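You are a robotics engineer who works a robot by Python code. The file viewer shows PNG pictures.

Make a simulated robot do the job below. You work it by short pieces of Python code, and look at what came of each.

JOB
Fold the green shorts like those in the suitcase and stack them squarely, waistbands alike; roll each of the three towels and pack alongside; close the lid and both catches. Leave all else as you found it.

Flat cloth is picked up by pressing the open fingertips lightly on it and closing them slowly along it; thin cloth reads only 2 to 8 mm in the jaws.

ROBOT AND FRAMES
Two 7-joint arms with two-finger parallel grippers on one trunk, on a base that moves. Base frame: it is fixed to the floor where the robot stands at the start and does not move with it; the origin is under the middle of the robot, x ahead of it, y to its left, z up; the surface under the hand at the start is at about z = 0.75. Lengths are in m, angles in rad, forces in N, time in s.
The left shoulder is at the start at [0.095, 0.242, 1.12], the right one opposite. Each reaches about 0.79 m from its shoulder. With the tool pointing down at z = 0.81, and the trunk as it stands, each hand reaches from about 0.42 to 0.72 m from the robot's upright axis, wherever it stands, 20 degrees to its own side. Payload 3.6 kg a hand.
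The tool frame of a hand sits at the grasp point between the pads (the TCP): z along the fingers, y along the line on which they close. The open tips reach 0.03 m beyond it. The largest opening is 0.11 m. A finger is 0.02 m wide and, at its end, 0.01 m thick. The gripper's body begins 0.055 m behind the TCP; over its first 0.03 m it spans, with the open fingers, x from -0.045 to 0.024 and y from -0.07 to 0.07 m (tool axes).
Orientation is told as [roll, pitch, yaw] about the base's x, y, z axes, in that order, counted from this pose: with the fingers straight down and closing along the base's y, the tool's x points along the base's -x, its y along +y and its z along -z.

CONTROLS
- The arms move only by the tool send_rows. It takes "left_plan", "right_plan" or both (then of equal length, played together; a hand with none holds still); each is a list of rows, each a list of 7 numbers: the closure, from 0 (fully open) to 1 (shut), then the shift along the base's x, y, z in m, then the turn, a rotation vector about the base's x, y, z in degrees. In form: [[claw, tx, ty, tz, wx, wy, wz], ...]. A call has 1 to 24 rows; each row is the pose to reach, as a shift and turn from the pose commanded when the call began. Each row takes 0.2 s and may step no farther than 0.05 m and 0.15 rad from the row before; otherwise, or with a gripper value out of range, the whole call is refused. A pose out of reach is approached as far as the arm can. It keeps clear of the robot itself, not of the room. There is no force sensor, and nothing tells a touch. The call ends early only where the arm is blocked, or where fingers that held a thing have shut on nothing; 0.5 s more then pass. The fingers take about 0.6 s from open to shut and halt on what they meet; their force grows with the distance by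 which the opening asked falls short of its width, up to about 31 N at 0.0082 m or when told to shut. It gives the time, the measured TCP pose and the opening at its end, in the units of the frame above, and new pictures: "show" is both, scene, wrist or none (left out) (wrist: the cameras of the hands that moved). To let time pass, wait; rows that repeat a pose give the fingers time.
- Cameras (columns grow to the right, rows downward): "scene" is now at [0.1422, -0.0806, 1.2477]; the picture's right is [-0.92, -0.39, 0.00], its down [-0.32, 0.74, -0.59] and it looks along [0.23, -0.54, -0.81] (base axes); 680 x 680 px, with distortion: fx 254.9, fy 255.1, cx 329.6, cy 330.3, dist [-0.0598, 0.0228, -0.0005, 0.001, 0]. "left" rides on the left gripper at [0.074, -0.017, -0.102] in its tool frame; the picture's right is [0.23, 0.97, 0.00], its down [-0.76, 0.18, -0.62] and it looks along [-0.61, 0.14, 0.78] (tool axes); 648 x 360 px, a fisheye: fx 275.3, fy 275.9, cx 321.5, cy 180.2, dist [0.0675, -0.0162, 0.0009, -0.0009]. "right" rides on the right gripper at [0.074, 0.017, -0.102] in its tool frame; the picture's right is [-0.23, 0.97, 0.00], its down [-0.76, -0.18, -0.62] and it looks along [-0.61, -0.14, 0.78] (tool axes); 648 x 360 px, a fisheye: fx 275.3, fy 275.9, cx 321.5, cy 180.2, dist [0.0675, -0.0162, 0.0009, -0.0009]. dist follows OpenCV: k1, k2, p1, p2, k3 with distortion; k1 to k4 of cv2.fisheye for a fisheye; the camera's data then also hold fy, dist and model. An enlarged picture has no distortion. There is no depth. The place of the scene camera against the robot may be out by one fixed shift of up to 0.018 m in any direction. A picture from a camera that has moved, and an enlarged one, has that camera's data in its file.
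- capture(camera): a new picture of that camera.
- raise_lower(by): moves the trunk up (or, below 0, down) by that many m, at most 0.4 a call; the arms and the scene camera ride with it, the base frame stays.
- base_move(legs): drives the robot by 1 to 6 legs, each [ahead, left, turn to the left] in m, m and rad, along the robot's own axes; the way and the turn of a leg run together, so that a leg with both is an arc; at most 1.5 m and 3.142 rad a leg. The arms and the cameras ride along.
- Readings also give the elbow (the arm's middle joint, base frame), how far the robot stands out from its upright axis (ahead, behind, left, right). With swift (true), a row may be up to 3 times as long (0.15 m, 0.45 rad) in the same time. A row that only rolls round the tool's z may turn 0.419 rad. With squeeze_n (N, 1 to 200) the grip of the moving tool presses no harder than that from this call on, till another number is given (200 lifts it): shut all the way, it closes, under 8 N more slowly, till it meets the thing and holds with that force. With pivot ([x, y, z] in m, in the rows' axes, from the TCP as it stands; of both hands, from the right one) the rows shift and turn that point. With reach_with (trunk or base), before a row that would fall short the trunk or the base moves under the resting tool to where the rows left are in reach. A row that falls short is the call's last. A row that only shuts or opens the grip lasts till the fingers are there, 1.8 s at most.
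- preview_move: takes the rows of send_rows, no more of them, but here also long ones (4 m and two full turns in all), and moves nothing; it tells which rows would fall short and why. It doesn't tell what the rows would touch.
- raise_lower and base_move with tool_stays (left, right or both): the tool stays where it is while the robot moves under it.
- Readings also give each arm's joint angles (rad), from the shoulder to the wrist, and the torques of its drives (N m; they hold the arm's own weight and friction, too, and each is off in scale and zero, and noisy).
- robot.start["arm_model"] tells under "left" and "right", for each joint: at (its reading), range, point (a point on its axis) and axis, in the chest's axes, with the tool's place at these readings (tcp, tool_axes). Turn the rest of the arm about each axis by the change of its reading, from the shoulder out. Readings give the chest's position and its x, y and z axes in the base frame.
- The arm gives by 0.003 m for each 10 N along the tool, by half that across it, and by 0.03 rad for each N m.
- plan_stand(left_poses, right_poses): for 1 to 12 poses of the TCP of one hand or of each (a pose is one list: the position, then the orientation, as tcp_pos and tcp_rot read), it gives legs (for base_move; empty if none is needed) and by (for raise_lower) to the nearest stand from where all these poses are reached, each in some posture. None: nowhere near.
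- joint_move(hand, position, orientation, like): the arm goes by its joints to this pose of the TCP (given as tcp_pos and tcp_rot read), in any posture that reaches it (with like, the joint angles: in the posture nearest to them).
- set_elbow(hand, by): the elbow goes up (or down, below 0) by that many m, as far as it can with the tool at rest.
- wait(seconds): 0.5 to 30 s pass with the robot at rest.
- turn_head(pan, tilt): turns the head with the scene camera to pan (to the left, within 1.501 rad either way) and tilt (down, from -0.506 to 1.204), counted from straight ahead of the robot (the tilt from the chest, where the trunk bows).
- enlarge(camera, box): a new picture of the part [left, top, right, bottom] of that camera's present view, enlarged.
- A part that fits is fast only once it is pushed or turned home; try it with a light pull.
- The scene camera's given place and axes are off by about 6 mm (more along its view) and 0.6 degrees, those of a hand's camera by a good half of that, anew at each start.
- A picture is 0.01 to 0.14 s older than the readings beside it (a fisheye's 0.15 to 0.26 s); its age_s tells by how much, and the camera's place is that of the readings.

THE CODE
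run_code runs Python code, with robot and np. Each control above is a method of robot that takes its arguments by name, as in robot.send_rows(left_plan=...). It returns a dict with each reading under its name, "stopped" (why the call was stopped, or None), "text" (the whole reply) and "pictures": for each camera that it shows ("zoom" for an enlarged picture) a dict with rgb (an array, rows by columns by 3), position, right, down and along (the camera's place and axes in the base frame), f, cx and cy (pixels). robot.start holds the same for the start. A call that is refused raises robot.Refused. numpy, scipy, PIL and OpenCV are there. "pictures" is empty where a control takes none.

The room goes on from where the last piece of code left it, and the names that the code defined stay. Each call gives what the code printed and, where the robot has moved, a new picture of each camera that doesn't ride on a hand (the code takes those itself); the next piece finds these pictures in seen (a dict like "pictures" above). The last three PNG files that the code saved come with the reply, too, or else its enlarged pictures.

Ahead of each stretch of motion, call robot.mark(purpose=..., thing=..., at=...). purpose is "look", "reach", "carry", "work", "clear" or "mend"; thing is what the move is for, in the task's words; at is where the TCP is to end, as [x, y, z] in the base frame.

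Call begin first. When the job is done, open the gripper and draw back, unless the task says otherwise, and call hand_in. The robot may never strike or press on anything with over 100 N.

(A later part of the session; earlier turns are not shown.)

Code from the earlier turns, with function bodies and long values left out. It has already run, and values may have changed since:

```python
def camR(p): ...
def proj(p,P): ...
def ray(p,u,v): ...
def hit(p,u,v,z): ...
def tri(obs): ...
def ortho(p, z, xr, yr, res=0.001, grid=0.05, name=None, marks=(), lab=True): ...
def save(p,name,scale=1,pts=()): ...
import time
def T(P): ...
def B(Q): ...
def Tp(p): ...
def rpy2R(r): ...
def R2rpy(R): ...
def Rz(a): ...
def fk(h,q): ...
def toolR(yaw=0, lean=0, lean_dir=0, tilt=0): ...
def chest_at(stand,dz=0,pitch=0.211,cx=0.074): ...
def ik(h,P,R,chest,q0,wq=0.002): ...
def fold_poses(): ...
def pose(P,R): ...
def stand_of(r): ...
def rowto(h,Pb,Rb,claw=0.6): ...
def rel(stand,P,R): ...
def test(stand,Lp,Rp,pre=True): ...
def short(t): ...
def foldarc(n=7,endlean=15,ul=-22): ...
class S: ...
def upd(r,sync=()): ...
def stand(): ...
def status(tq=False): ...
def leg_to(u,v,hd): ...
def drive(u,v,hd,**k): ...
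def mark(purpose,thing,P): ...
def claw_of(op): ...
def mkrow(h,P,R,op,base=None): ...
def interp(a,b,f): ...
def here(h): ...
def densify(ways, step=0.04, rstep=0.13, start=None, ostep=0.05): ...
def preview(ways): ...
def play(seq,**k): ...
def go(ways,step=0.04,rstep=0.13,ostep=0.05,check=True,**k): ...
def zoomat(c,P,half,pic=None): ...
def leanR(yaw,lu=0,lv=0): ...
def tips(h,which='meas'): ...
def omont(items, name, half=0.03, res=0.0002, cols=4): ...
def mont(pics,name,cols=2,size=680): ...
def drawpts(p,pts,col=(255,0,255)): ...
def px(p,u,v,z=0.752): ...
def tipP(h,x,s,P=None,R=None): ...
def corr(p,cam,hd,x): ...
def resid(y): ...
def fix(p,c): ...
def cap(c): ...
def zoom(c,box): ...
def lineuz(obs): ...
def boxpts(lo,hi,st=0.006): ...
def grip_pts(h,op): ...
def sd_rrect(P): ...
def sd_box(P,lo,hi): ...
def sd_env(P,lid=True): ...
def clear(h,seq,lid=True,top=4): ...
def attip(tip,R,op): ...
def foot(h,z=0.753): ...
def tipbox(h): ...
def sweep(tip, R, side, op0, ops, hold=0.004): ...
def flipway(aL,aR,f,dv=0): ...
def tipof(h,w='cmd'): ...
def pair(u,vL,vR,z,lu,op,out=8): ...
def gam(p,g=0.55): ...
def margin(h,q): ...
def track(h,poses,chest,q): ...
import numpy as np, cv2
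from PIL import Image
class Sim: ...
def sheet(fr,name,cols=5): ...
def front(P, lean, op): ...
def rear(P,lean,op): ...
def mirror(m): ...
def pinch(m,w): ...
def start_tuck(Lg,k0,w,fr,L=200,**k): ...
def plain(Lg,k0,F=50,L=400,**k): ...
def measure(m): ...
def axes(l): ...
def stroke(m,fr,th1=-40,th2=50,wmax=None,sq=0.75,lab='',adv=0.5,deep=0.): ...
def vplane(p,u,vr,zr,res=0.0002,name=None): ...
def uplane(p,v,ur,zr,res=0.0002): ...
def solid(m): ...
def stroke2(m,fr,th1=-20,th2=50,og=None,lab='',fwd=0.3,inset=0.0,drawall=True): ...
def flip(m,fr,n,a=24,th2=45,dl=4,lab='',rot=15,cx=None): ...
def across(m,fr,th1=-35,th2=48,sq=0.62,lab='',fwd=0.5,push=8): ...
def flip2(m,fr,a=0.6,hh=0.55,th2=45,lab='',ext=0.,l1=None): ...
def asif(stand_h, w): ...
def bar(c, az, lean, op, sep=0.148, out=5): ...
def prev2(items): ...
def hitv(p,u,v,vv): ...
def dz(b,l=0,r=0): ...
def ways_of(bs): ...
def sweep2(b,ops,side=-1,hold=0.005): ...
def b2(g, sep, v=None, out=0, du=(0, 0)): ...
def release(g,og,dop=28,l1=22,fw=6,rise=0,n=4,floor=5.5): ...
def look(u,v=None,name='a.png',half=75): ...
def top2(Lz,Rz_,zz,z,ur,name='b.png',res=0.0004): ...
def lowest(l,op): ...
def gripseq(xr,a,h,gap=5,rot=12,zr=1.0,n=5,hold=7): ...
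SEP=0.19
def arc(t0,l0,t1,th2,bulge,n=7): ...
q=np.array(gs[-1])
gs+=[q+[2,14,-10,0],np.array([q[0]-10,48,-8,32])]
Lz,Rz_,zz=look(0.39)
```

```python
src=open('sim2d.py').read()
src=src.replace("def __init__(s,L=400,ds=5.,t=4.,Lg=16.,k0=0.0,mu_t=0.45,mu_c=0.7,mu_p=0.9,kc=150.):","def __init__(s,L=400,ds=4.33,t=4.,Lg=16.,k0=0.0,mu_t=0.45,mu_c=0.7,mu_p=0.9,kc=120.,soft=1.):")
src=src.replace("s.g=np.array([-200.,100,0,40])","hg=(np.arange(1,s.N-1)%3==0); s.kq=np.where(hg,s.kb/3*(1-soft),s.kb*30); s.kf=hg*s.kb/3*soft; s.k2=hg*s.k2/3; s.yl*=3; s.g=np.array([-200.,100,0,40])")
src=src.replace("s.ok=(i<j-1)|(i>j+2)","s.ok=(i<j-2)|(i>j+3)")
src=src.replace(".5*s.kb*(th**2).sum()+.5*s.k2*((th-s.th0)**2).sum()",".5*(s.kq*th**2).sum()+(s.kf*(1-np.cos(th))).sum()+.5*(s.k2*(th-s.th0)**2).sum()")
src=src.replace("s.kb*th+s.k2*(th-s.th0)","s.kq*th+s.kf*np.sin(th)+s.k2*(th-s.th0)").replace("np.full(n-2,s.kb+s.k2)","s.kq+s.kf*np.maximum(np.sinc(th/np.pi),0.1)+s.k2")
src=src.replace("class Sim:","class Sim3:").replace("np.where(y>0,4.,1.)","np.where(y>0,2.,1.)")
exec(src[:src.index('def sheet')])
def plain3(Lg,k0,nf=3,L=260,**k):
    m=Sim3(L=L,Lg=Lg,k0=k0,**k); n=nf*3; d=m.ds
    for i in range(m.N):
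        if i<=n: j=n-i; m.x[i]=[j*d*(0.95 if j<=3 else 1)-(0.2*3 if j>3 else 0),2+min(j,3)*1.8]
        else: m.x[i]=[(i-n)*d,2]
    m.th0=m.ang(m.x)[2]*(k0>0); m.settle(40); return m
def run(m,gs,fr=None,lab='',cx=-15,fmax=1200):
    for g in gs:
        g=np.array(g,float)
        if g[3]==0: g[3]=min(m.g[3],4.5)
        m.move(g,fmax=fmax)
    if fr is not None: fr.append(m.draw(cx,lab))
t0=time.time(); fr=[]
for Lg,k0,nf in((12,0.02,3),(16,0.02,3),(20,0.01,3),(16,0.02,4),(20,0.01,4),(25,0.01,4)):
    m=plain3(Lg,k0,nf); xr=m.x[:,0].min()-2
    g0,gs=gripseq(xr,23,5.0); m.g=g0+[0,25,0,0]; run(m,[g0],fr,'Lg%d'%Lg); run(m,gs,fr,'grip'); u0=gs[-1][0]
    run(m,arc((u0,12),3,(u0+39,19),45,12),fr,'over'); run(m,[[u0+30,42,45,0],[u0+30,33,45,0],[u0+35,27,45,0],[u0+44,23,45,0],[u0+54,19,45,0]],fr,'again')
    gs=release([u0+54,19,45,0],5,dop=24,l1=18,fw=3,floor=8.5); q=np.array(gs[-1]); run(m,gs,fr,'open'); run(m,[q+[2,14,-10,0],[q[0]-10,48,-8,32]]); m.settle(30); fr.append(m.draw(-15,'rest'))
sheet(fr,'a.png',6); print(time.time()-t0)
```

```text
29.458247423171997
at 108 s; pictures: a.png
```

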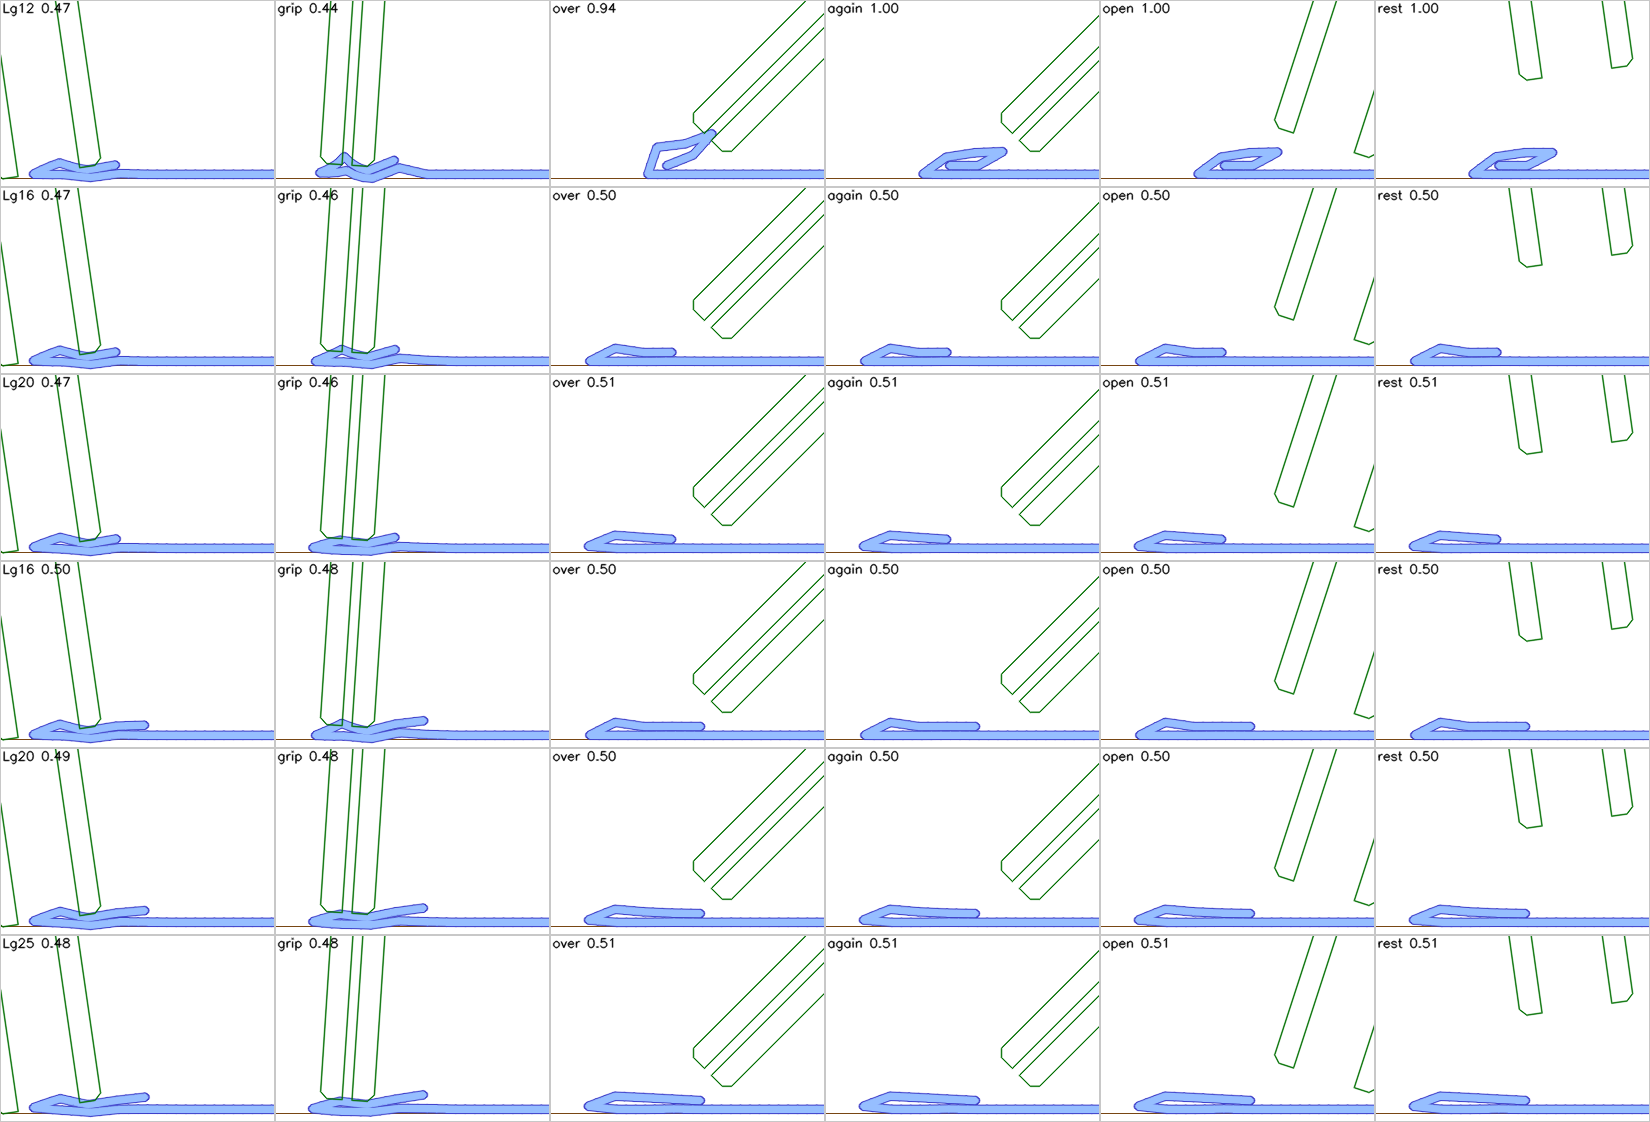

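```python
SEP=0.19; du=(0.001,-0.001)
g0,gs=gripseq(350,28,4.0,rot=16,n=6)
mark('work','blue towel',b2([397,19,45,0],SEP)[1][0])
r=go(ways_of([b2(g0+[4,30,0,0],SEP,du=du),b2(g0+[0,16,0,0],SEP,du=du),b2(g0+[0,5,0,0],SEP,du=du),b2(g0,SEP,du=du)]+[b2(g,SEP,du=du) for g in gs]),step=[0.025,0.015,0.015,0.006]+[0.02]*len(gs)); status()
ims=[zoom('left',[220,50,420,250]),zoom('right',[220,50,420,250])]
print(np.round(gs[-1],1))
if min(S.r['left_opening'],S.r['right_opening'])>0.003:
    path=[[368,13,9,0],[352,17,12,0],[352,29,20,0],[359,37,28,0],[369,40,36,0]]
    r=go(ways_of([b2(g,SEP) for g in path]),step=0.02,rstep=0.145); status()
    ims+=[zoom('left',[220,50,420,250]),zoom('right',[220,50,420,250])]
mont(ims,'a.png',size=500)
```

```text
t 111.0 stopped None stand [-0.078 -0.415  0.215] chest z 1.1245
  left uvz [ 0.3795 -0.3183  0.7861] err mm [-1.2 -0.8  1.9] rot err [-0.  -0.1 -0. ] open 0.0059 q [1.819, 0.353, -2.105, 1.672, -1.761, 1.299, -0.714] elb [ 0.32 -0.08  1.12]
  right uvz [ 0.3775 -0.5061  0.7874] err mm [-1.2  1.4  2.2] rot err [ 0.2  0.2 -0.1] open 0.0059 q [1.274, 0.459, -1.375, 1.693, 1.958, -2.019, 0.3] elb [ 0.28 -0.76  0.98]
[374.6   5.6  10.    0. ]
t 112.5 stopped None stand [-0.078 -0.415  0.215] chest z 1.1241
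  left uvz [ 0.3864 -0.3182  0.813 ] err mm [-0.3 -0.7 -0.3] rot err [0.2 0.1 0.2] open 0.0059 q [1.773, 0.216, -2.11, 1.232, -1.424, 1.77, -1.311] elb [ 0.33 -0.13  1.1 ]
  right uvz [ 0.3865 -0.5068  0.8137] err mm [-0.1  0.7 -0.6] rot err [ 0.1 -0.2 -0.2] open 0.0058 q [1.424, 0.318, -1.489, 1.253, 2.583, -2.258, 0.218] elb [ 0.31 -0.72  1.02]
at 113 s; pictures: scene, a.png
```

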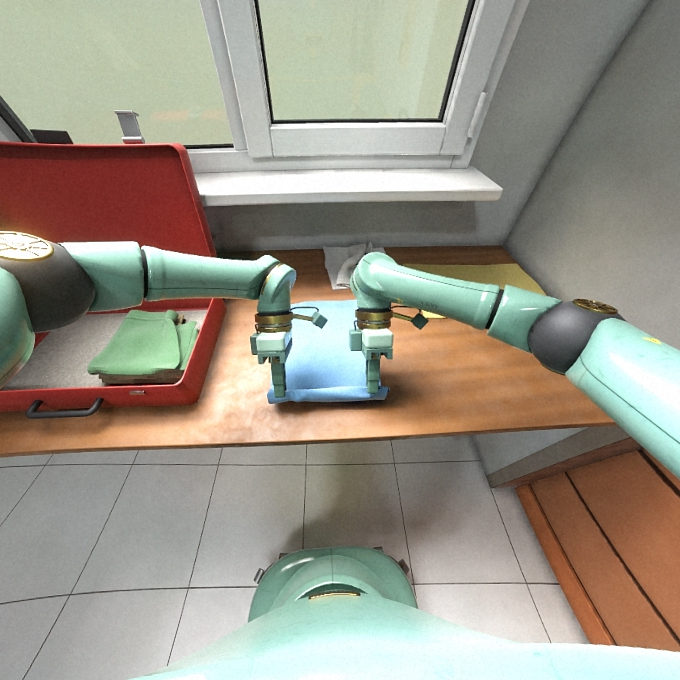

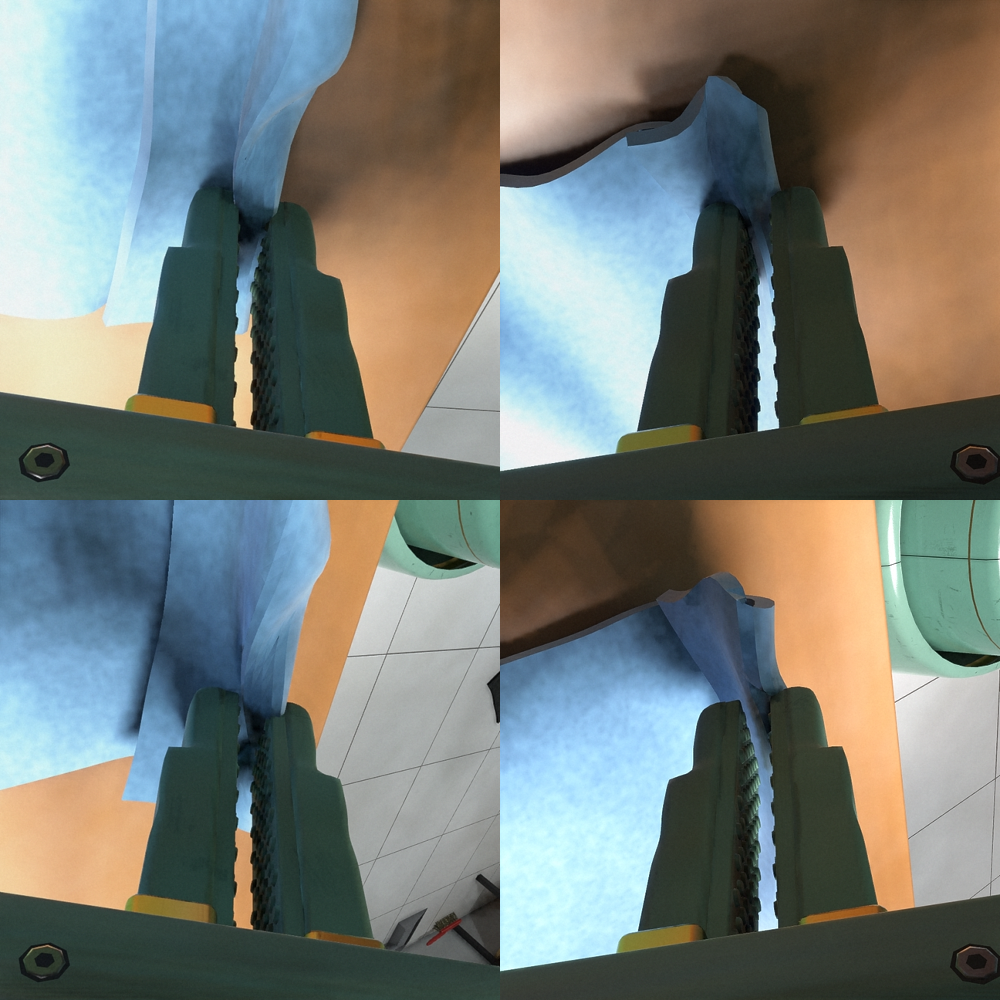

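```python
path=[[363,41,45,0],[361,33,51,0],[364,28,51,0],[376,26,49,0],[389,24,47,0],[400,20,45,0]]
r=go(ways_of([b2(g,SEP) for g in path]),step=0.02,rstep=0.145); status()
Lz,Rz_,zz=look(0.38)
```

```text
Traceback (most recent call last):
  File "code80", line 3, in <module>
    r=go(ways_of([b2(g,SEP) for g in path]),step=0.02,rstep=0.145); status()
RuntimeError: preview: right hand would fall short: row 3, 4, 5 (row 3: joint 5 at its end (1 is at the shoulder); short by 0.004 m and 0.052 rad; another posture of the arm reaches the last pose; with reach_with the robot looks for a place from which the rows are in reach)
at 113 s; pictures: scene
```

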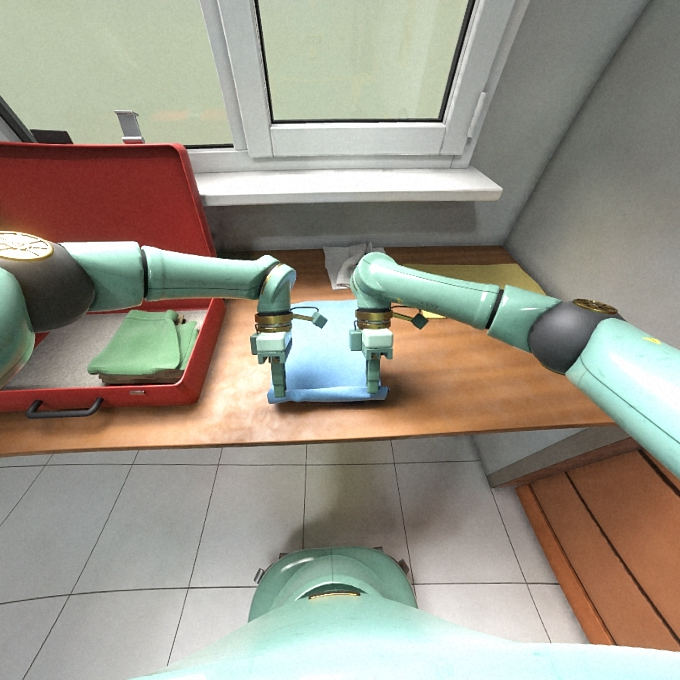

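```python
def b22(gl,gr,sep,**k): return [b2(gl,sep,**k)[0],b2(gr,sep,**k)[1]]
path=[[363,41,45,0],[361,33,52,0],[364,28,53,0],[376,26,51,0],[389,24,48,0],[400,20,45,0]]
r=go(ways_of([b22(g,[g[0],g[1],min(g[2],45),0],SEP) for g in path]),step=0.02,rstep=0.148); status()
Lz,Rz_,zz=look(0.38)
```

```text
t 114.5 stopped None stand [-0.078 -0.415  0.215] chest z 1.1242
  left uvz [ 0.4208 -0.3182  0.7906] err mm [-0.4 -0.7  0.4] rot err [-0.3  0.3  0.1] open 0.0059 q [1.623, -0.03, -2.26, 0.616, -1.429, 2.176, -1.838] elb [ 0.32 -0.2   1.05]
  right uvz [ 0.4211 -0.5072  0.7906] err mm [-0.1  0.3 -0.6] rot err [ 0.5 -0.  -0.3] open 0.0056 q [1.428, 0.077, -1.557, 0.668, 2.8, -2.492, 0.051] elb [ 0.32 -0.65  1.01]
at 114 s; pictures: scene, a.png
```

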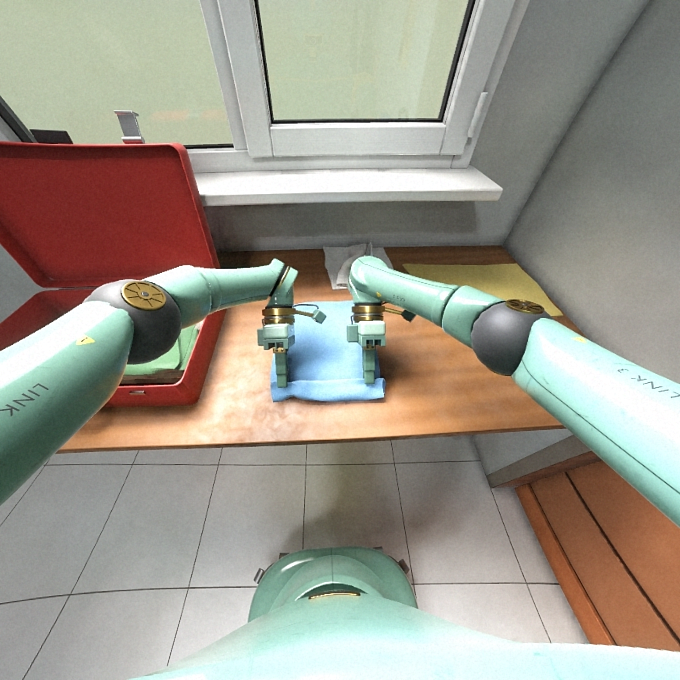

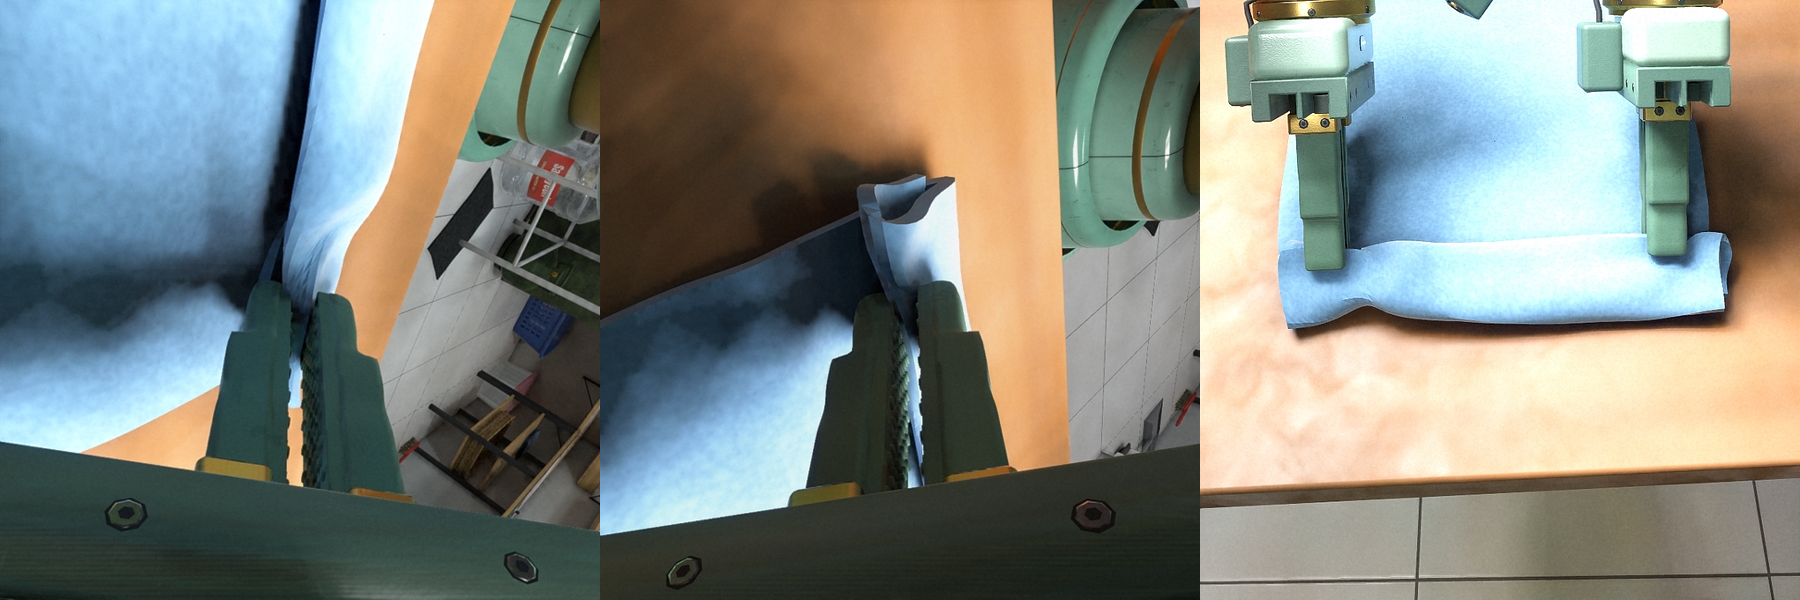

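```python
def rel2(g,og,steps,floor=9.5):
    f,up=axes(g[2]); pr=np.array(g[:2],float)-f*og/2; o_=[]
    for du_,dz_,l,o in steps:
        q=np.array(rear(pr+[du_,dz_],l,o)); q[1]=max(q[1],floor-lowest(l,o)); o_.append(q)
    return o_
gs=rel2([400,20,45,0],6,[(1,0,37,0.0),(2,0,29,14),(3,-1,21,22),(4,-2,13,36),(5,-4,6,52)])
gs[0]=np.array([401,20,37,0.]); print(np.round(gs,1))
r=go(ways_of([b2(g,SEP) for g in gs]),step=0.02,rstep=0.148); status()
Lz,Rz_,zz=look(0.39)
```

```text
[[401.   20.   37.    0. ]
 [406.   18.7  29.   14. ]
 [411.1  17.2  21.   22. ]
 [419.4  16.1  13.   36. ]
 [428.7  15.4   6.   52. ]]
t 116.0 stopped None stand [-0.078 -0.415  0.215] chest z 1.124
  left uvz [ 0.4313 -0.3174  0.7939] err mm [-0.6  0.1 -0.3] rot err [-0.   0.1  0.1] open 0.0518 q [1.813, 0.323, -2.068, 1.515, -1.773, 1.332, -0.827] elb [ 0.32 -0.09  1.12]
  right uvz [ 0.4312 -0.5075  0.7943] err mm [-0.7 -0.  -0.9] rot err [-0.1 -0.1 -0.1] open 0.0518 q [1.347, 0.41, -1.388, 1.531, 1.904, -1.957, 0.162] elb [ 0.29 -0.75  1.  ]
at 116 s; pictures: scene, a.png
```

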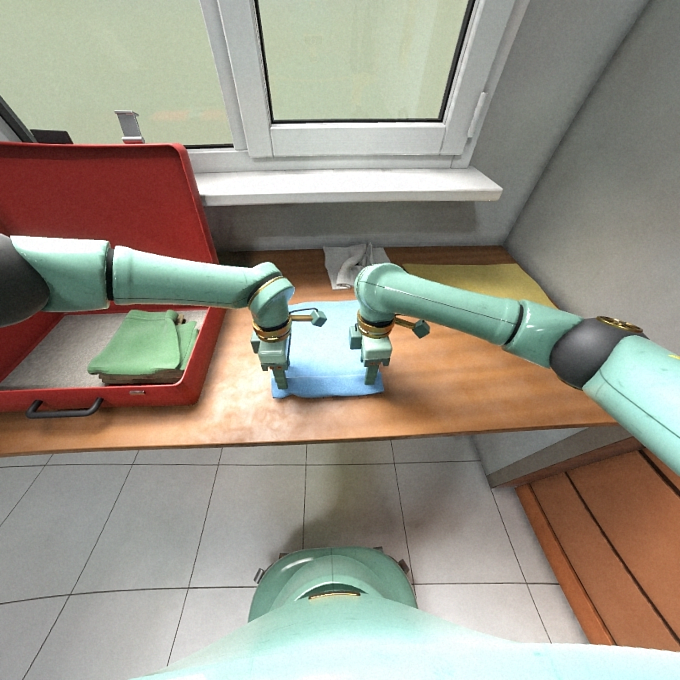

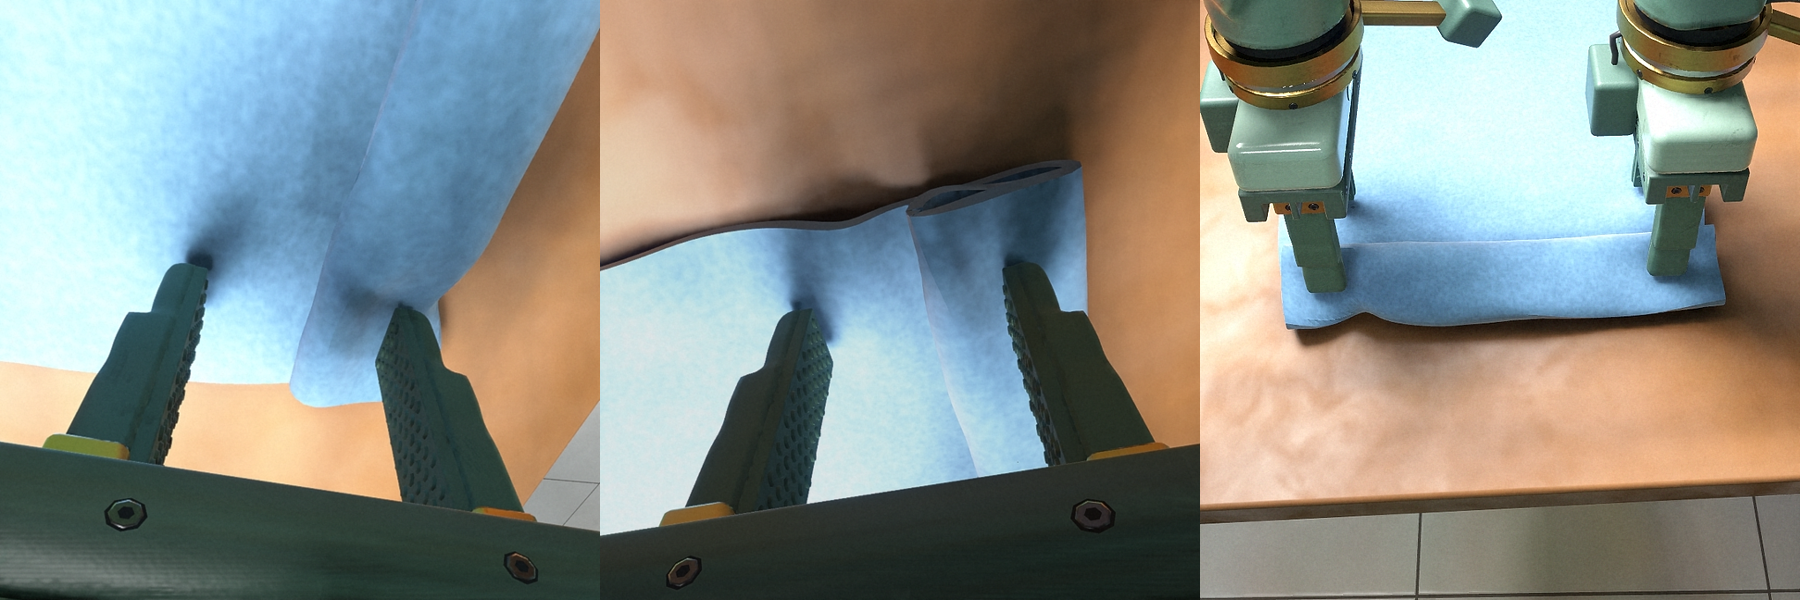

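```python
import inspect
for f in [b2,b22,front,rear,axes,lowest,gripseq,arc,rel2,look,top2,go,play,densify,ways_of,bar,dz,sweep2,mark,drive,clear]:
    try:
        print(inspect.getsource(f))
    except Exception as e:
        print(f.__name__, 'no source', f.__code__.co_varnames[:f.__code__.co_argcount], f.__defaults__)
status()
```

```text
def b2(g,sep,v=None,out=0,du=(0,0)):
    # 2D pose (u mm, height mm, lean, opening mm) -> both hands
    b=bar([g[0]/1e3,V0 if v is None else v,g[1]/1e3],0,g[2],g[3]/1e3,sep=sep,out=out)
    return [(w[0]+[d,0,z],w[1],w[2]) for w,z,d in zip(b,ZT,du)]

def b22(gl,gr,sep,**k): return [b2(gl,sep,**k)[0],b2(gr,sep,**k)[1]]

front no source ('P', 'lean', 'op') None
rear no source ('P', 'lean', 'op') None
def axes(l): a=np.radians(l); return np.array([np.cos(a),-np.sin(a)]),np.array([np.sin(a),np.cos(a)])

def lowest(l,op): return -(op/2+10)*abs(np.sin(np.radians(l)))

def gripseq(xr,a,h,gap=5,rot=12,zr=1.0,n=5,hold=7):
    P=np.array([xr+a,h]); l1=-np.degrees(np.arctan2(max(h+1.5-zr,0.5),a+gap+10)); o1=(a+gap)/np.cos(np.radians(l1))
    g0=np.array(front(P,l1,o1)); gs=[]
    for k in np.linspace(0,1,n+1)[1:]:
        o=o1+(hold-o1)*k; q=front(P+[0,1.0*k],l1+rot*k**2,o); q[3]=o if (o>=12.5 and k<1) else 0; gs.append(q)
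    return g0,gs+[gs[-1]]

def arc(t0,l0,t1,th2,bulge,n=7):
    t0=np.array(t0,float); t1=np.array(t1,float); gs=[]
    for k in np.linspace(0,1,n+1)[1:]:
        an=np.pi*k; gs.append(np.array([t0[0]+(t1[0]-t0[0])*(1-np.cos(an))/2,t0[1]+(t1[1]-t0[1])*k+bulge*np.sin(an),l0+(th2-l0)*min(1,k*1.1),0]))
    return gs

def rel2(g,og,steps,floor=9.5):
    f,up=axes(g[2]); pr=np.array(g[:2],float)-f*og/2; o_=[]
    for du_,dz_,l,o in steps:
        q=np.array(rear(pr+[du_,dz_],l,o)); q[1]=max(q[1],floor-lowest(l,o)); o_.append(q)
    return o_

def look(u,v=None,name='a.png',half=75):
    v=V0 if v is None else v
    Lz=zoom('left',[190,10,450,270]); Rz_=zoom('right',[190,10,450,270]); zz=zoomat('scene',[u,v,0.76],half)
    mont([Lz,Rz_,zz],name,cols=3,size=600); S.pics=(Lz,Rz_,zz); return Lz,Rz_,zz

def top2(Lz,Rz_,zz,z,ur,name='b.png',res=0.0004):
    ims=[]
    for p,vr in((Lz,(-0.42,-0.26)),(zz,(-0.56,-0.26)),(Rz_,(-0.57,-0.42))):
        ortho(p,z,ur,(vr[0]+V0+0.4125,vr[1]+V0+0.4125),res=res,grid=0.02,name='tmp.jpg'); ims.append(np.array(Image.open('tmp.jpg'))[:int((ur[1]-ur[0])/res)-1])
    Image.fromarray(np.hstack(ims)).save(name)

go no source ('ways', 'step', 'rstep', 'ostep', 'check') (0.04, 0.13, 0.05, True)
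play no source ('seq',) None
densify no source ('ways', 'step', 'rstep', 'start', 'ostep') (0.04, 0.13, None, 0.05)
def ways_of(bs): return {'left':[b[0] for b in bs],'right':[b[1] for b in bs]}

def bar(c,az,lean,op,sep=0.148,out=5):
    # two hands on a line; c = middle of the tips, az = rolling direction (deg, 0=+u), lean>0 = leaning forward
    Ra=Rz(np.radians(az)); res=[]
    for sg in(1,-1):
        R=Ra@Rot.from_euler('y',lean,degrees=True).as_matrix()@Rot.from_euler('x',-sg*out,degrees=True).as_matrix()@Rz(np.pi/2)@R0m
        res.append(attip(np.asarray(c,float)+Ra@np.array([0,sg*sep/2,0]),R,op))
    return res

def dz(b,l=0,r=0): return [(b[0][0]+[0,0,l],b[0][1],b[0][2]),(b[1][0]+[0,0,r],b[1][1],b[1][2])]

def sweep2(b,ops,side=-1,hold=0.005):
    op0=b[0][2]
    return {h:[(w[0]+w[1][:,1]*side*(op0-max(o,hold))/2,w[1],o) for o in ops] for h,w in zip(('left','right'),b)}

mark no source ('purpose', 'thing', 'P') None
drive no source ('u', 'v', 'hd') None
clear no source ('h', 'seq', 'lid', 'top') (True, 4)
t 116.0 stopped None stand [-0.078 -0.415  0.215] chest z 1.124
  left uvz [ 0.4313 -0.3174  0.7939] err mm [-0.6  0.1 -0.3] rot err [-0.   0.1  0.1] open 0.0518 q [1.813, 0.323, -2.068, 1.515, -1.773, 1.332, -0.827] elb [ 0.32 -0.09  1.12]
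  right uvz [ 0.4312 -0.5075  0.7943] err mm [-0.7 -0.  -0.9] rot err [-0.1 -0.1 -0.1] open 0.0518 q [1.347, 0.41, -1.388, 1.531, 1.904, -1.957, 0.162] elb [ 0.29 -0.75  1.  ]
at 116 s; pictures: none, as the robot has not moved
```

```python
Lz,Rz_,zz=look(0.41)
sc=cap('scene'); save(sc,'c.png') if False else Image.fromarray(sc['rgb']).resize((1020,1020)).save('c.png')
top2(Lz,Rz_,zz,0.762,(0.34,0.50))
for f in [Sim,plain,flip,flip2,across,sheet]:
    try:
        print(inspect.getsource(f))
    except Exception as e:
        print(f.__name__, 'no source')
```

```text
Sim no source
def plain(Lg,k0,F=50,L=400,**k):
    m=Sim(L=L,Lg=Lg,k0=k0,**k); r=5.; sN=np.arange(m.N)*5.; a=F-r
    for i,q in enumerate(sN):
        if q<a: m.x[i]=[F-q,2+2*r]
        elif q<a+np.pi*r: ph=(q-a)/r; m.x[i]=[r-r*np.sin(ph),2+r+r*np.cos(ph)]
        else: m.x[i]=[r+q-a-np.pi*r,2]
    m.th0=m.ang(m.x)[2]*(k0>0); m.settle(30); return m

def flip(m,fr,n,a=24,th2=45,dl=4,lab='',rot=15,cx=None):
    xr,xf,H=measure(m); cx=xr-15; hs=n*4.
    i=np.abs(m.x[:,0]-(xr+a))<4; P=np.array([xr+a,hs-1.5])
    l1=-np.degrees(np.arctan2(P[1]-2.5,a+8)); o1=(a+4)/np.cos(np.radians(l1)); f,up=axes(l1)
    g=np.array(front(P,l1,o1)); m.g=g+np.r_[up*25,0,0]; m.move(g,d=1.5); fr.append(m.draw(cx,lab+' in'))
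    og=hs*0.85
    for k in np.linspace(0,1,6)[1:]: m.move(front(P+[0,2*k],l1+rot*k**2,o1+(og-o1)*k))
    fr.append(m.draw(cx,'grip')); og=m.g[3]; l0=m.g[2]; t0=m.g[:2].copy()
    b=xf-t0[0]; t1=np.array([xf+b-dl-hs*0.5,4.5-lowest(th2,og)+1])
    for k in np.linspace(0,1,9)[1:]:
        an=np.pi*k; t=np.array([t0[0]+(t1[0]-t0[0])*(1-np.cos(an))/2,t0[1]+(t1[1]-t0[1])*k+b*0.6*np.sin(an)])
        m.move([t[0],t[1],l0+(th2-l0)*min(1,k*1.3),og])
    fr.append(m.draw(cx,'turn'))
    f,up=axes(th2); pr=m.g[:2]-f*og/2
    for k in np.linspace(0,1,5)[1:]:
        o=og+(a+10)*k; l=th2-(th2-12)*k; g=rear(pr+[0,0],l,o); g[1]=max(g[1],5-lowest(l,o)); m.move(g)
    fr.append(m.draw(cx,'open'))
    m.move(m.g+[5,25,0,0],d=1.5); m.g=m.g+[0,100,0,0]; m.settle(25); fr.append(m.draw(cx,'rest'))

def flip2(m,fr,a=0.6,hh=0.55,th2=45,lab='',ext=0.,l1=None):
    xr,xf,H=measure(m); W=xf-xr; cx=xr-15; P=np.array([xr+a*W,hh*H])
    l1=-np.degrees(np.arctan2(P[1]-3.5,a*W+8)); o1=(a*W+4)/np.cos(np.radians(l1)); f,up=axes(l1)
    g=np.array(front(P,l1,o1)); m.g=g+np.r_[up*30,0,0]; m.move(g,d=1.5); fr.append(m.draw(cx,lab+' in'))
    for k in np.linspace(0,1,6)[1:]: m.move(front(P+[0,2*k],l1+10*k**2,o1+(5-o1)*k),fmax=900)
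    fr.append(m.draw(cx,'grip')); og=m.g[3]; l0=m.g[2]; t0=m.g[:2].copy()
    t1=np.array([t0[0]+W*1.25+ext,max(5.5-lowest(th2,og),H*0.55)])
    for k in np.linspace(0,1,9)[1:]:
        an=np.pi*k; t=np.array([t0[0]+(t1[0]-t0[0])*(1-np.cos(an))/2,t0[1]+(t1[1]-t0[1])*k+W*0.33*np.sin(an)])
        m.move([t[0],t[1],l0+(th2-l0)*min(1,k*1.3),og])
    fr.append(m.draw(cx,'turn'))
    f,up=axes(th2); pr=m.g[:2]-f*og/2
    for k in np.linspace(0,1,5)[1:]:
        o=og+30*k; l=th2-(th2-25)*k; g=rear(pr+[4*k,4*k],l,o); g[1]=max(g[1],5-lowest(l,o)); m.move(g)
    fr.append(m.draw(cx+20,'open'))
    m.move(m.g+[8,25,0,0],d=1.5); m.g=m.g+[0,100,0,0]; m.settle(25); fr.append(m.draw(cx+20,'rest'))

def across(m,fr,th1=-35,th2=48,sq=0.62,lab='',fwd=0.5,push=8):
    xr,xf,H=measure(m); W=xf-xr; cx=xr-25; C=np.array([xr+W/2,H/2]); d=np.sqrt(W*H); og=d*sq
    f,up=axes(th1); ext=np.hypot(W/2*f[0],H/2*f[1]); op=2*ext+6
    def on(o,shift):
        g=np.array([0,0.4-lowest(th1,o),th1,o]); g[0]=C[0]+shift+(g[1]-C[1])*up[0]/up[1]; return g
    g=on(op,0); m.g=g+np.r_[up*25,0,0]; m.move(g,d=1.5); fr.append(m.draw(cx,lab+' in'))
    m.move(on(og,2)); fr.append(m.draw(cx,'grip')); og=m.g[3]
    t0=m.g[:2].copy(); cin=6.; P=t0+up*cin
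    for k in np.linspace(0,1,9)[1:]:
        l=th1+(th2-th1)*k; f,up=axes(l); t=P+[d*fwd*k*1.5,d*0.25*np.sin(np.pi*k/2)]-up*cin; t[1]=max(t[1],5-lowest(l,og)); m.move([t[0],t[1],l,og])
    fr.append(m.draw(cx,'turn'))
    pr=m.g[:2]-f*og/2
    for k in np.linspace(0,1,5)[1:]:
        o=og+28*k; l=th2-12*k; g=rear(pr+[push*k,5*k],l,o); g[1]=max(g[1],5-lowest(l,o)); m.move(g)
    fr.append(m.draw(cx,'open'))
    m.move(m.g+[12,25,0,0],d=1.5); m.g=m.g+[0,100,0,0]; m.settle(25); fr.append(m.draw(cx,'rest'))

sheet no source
at 116 s; pictures: a.png, c.png, b.png
```

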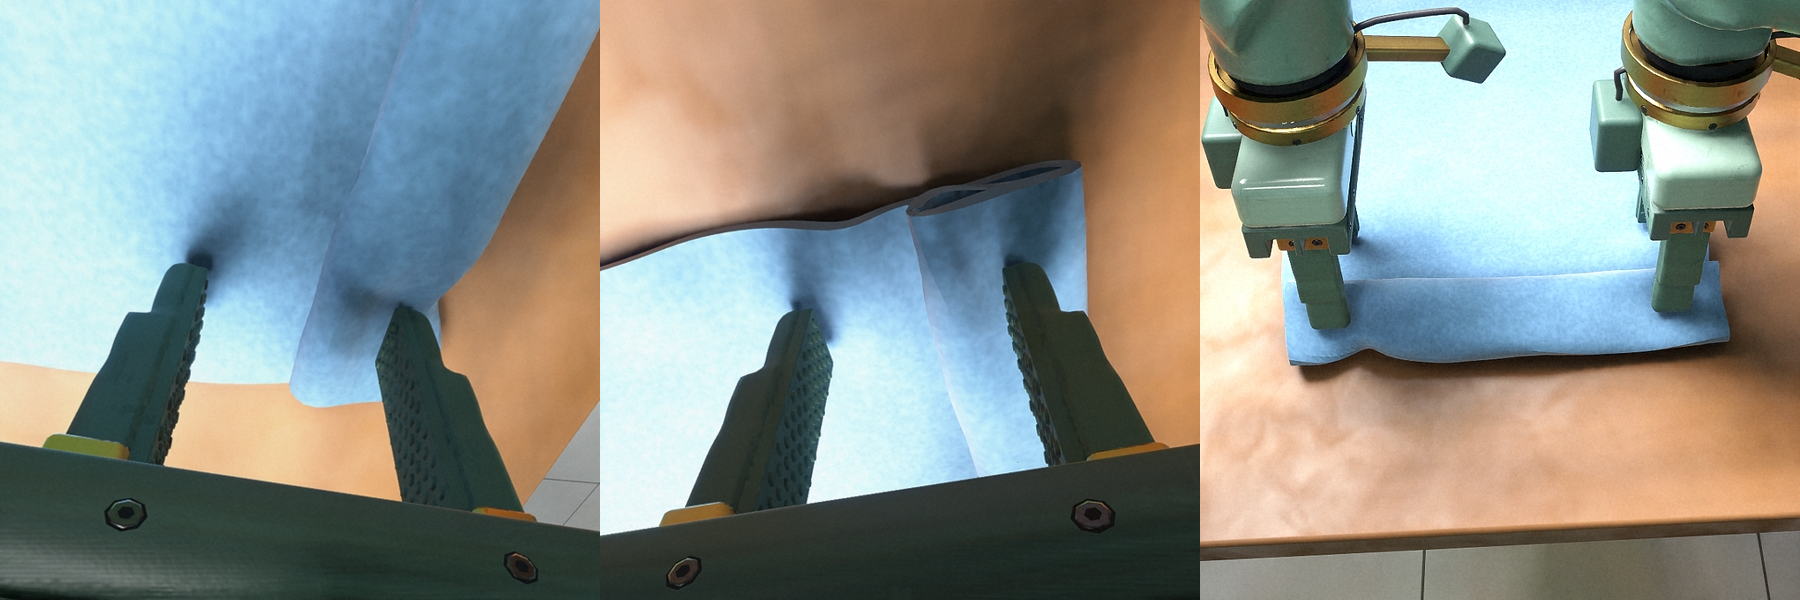

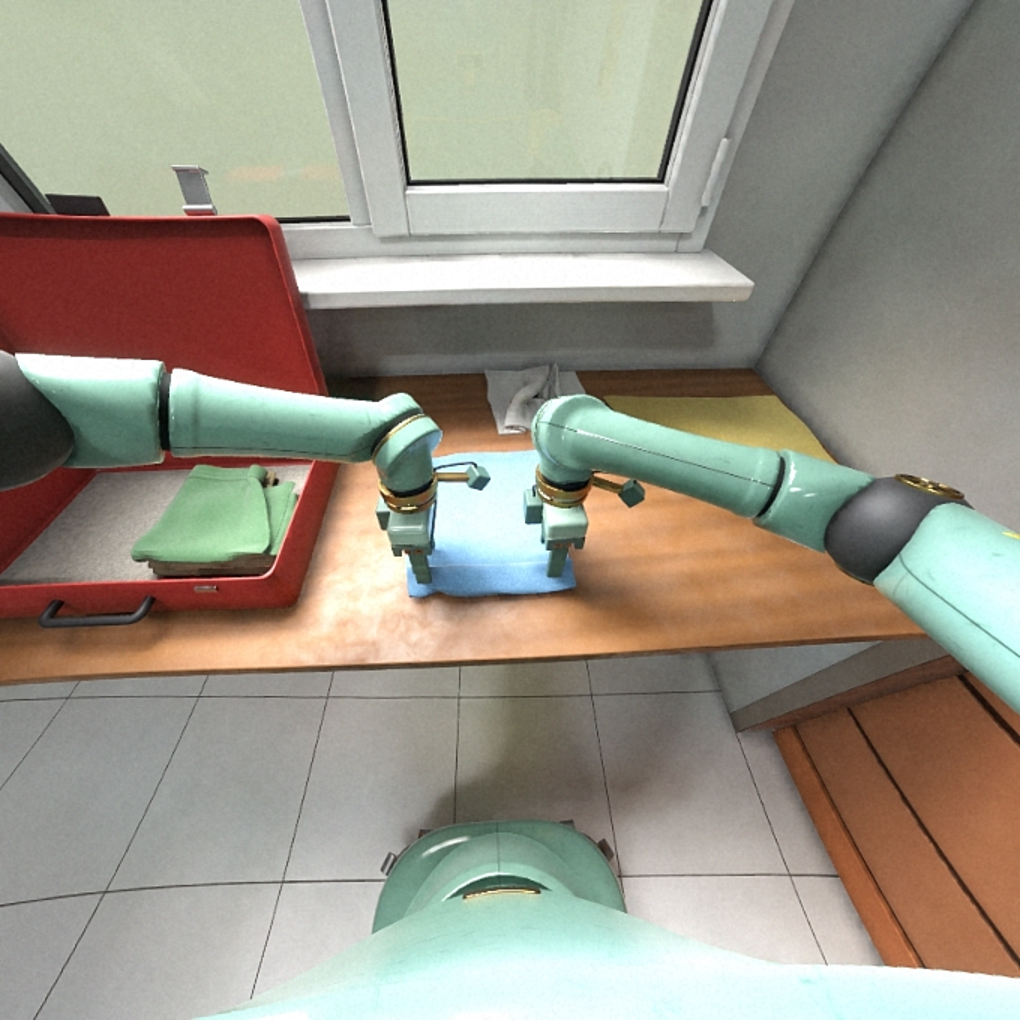

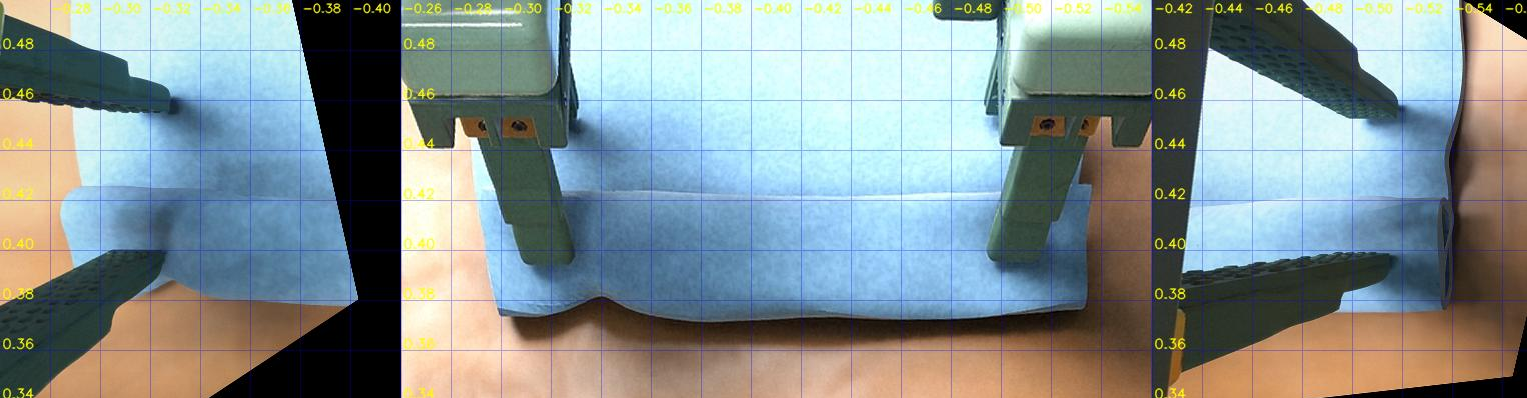

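```python
z1=zoom('right',[300,50,420,130]); Image.fromarray(gam(z1['rgb']) if False else z1['rgb']).save('a.png')
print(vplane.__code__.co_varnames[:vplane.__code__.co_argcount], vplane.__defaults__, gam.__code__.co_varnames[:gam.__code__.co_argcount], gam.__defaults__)
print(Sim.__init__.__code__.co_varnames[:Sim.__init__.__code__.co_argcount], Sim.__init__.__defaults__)
print([k for k in Sim.__dict__])
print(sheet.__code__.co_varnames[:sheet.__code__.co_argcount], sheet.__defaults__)
```

```text
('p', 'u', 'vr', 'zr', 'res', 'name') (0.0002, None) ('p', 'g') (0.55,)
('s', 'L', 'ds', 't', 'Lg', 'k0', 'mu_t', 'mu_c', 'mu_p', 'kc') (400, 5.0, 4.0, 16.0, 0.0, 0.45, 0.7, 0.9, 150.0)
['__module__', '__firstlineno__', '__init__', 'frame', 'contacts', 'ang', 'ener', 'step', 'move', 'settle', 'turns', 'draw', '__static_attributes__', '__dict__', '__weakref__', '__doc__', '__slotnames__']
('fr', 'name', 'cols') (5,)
at 116 s; pictures: a.png
```

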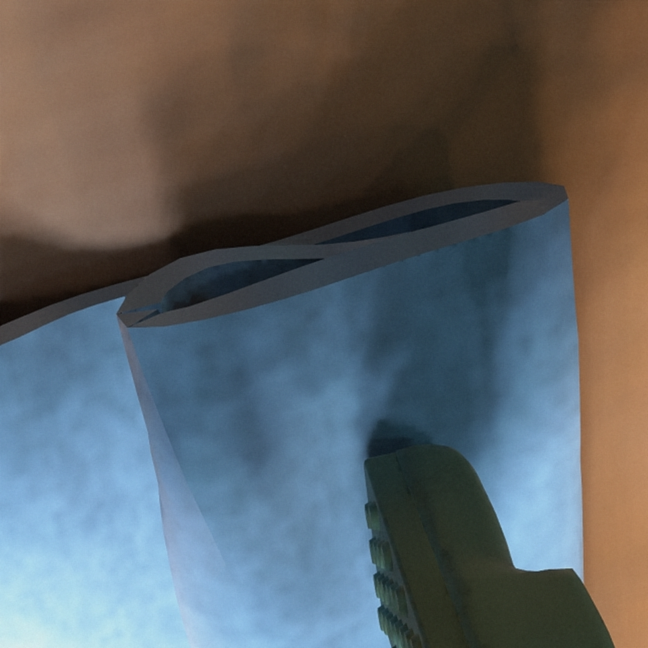

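```python
g0,gs=gripseq(376,28,7.0,rot=12,n=6); print(np.round(g0,1)); print(np.round(gs,1))
f_,up=axes(g0[2]); gh=g0+np.r_[up*32,0,2]
path=[[431,30,6,52],[428,44,3,48],[405,48,-5,42],gh]
mark('reach','blue towel',b2(g0,SEP)[1][0])
go(ways_of([b2(g,SEP) for g in path]),step=0.03)
status()
Lz,Rz_,zz=look(0.41); top2(Lz,Rz_,zz,0.762,(0.34,0.50))
```

```text
[387.5   4.1  -9.9  33.5]
[[389.7   4.8  -9.6  29.1]
 [391.8   5.5  -8.6  24.7]
 [393.9   6.3  -6.9  20.2]
 [396.1   7.   -4.6  15.8]
 [398.3   7.7  -1.6   0. ]
 [400.5   8.1   2.1   0. ]
 [400.5   8.1   2.1   0. ]]
t 117.4 stopped None stand [-0.077 -0.415  0.215] chest z 1.1239
  left uvz [ 0.376  -0.3172  0.8138] err mm [-0.8  0.3 -0.4] rot err [-0. -0. -0.] open 0.0358 q [1.922, 0.405, -2.136, 1.997, -2.211, 1.251, -0.244] elb [ 0.31 -0.07  1.15]
  right uvz [ 0.3767 -0.5075  0.815 ] err mm [-0.2 -0.  -0.2] rot err [ 0.2 -0.2 -0.1] open 0.0358 q [1.335, 0.55, -1.464, 2.009, 1.623, -1.93, 0.487] elb [ 0.28 -0.79  1.  ]
at 117 s; pictures: scene, a.png, b.png
```

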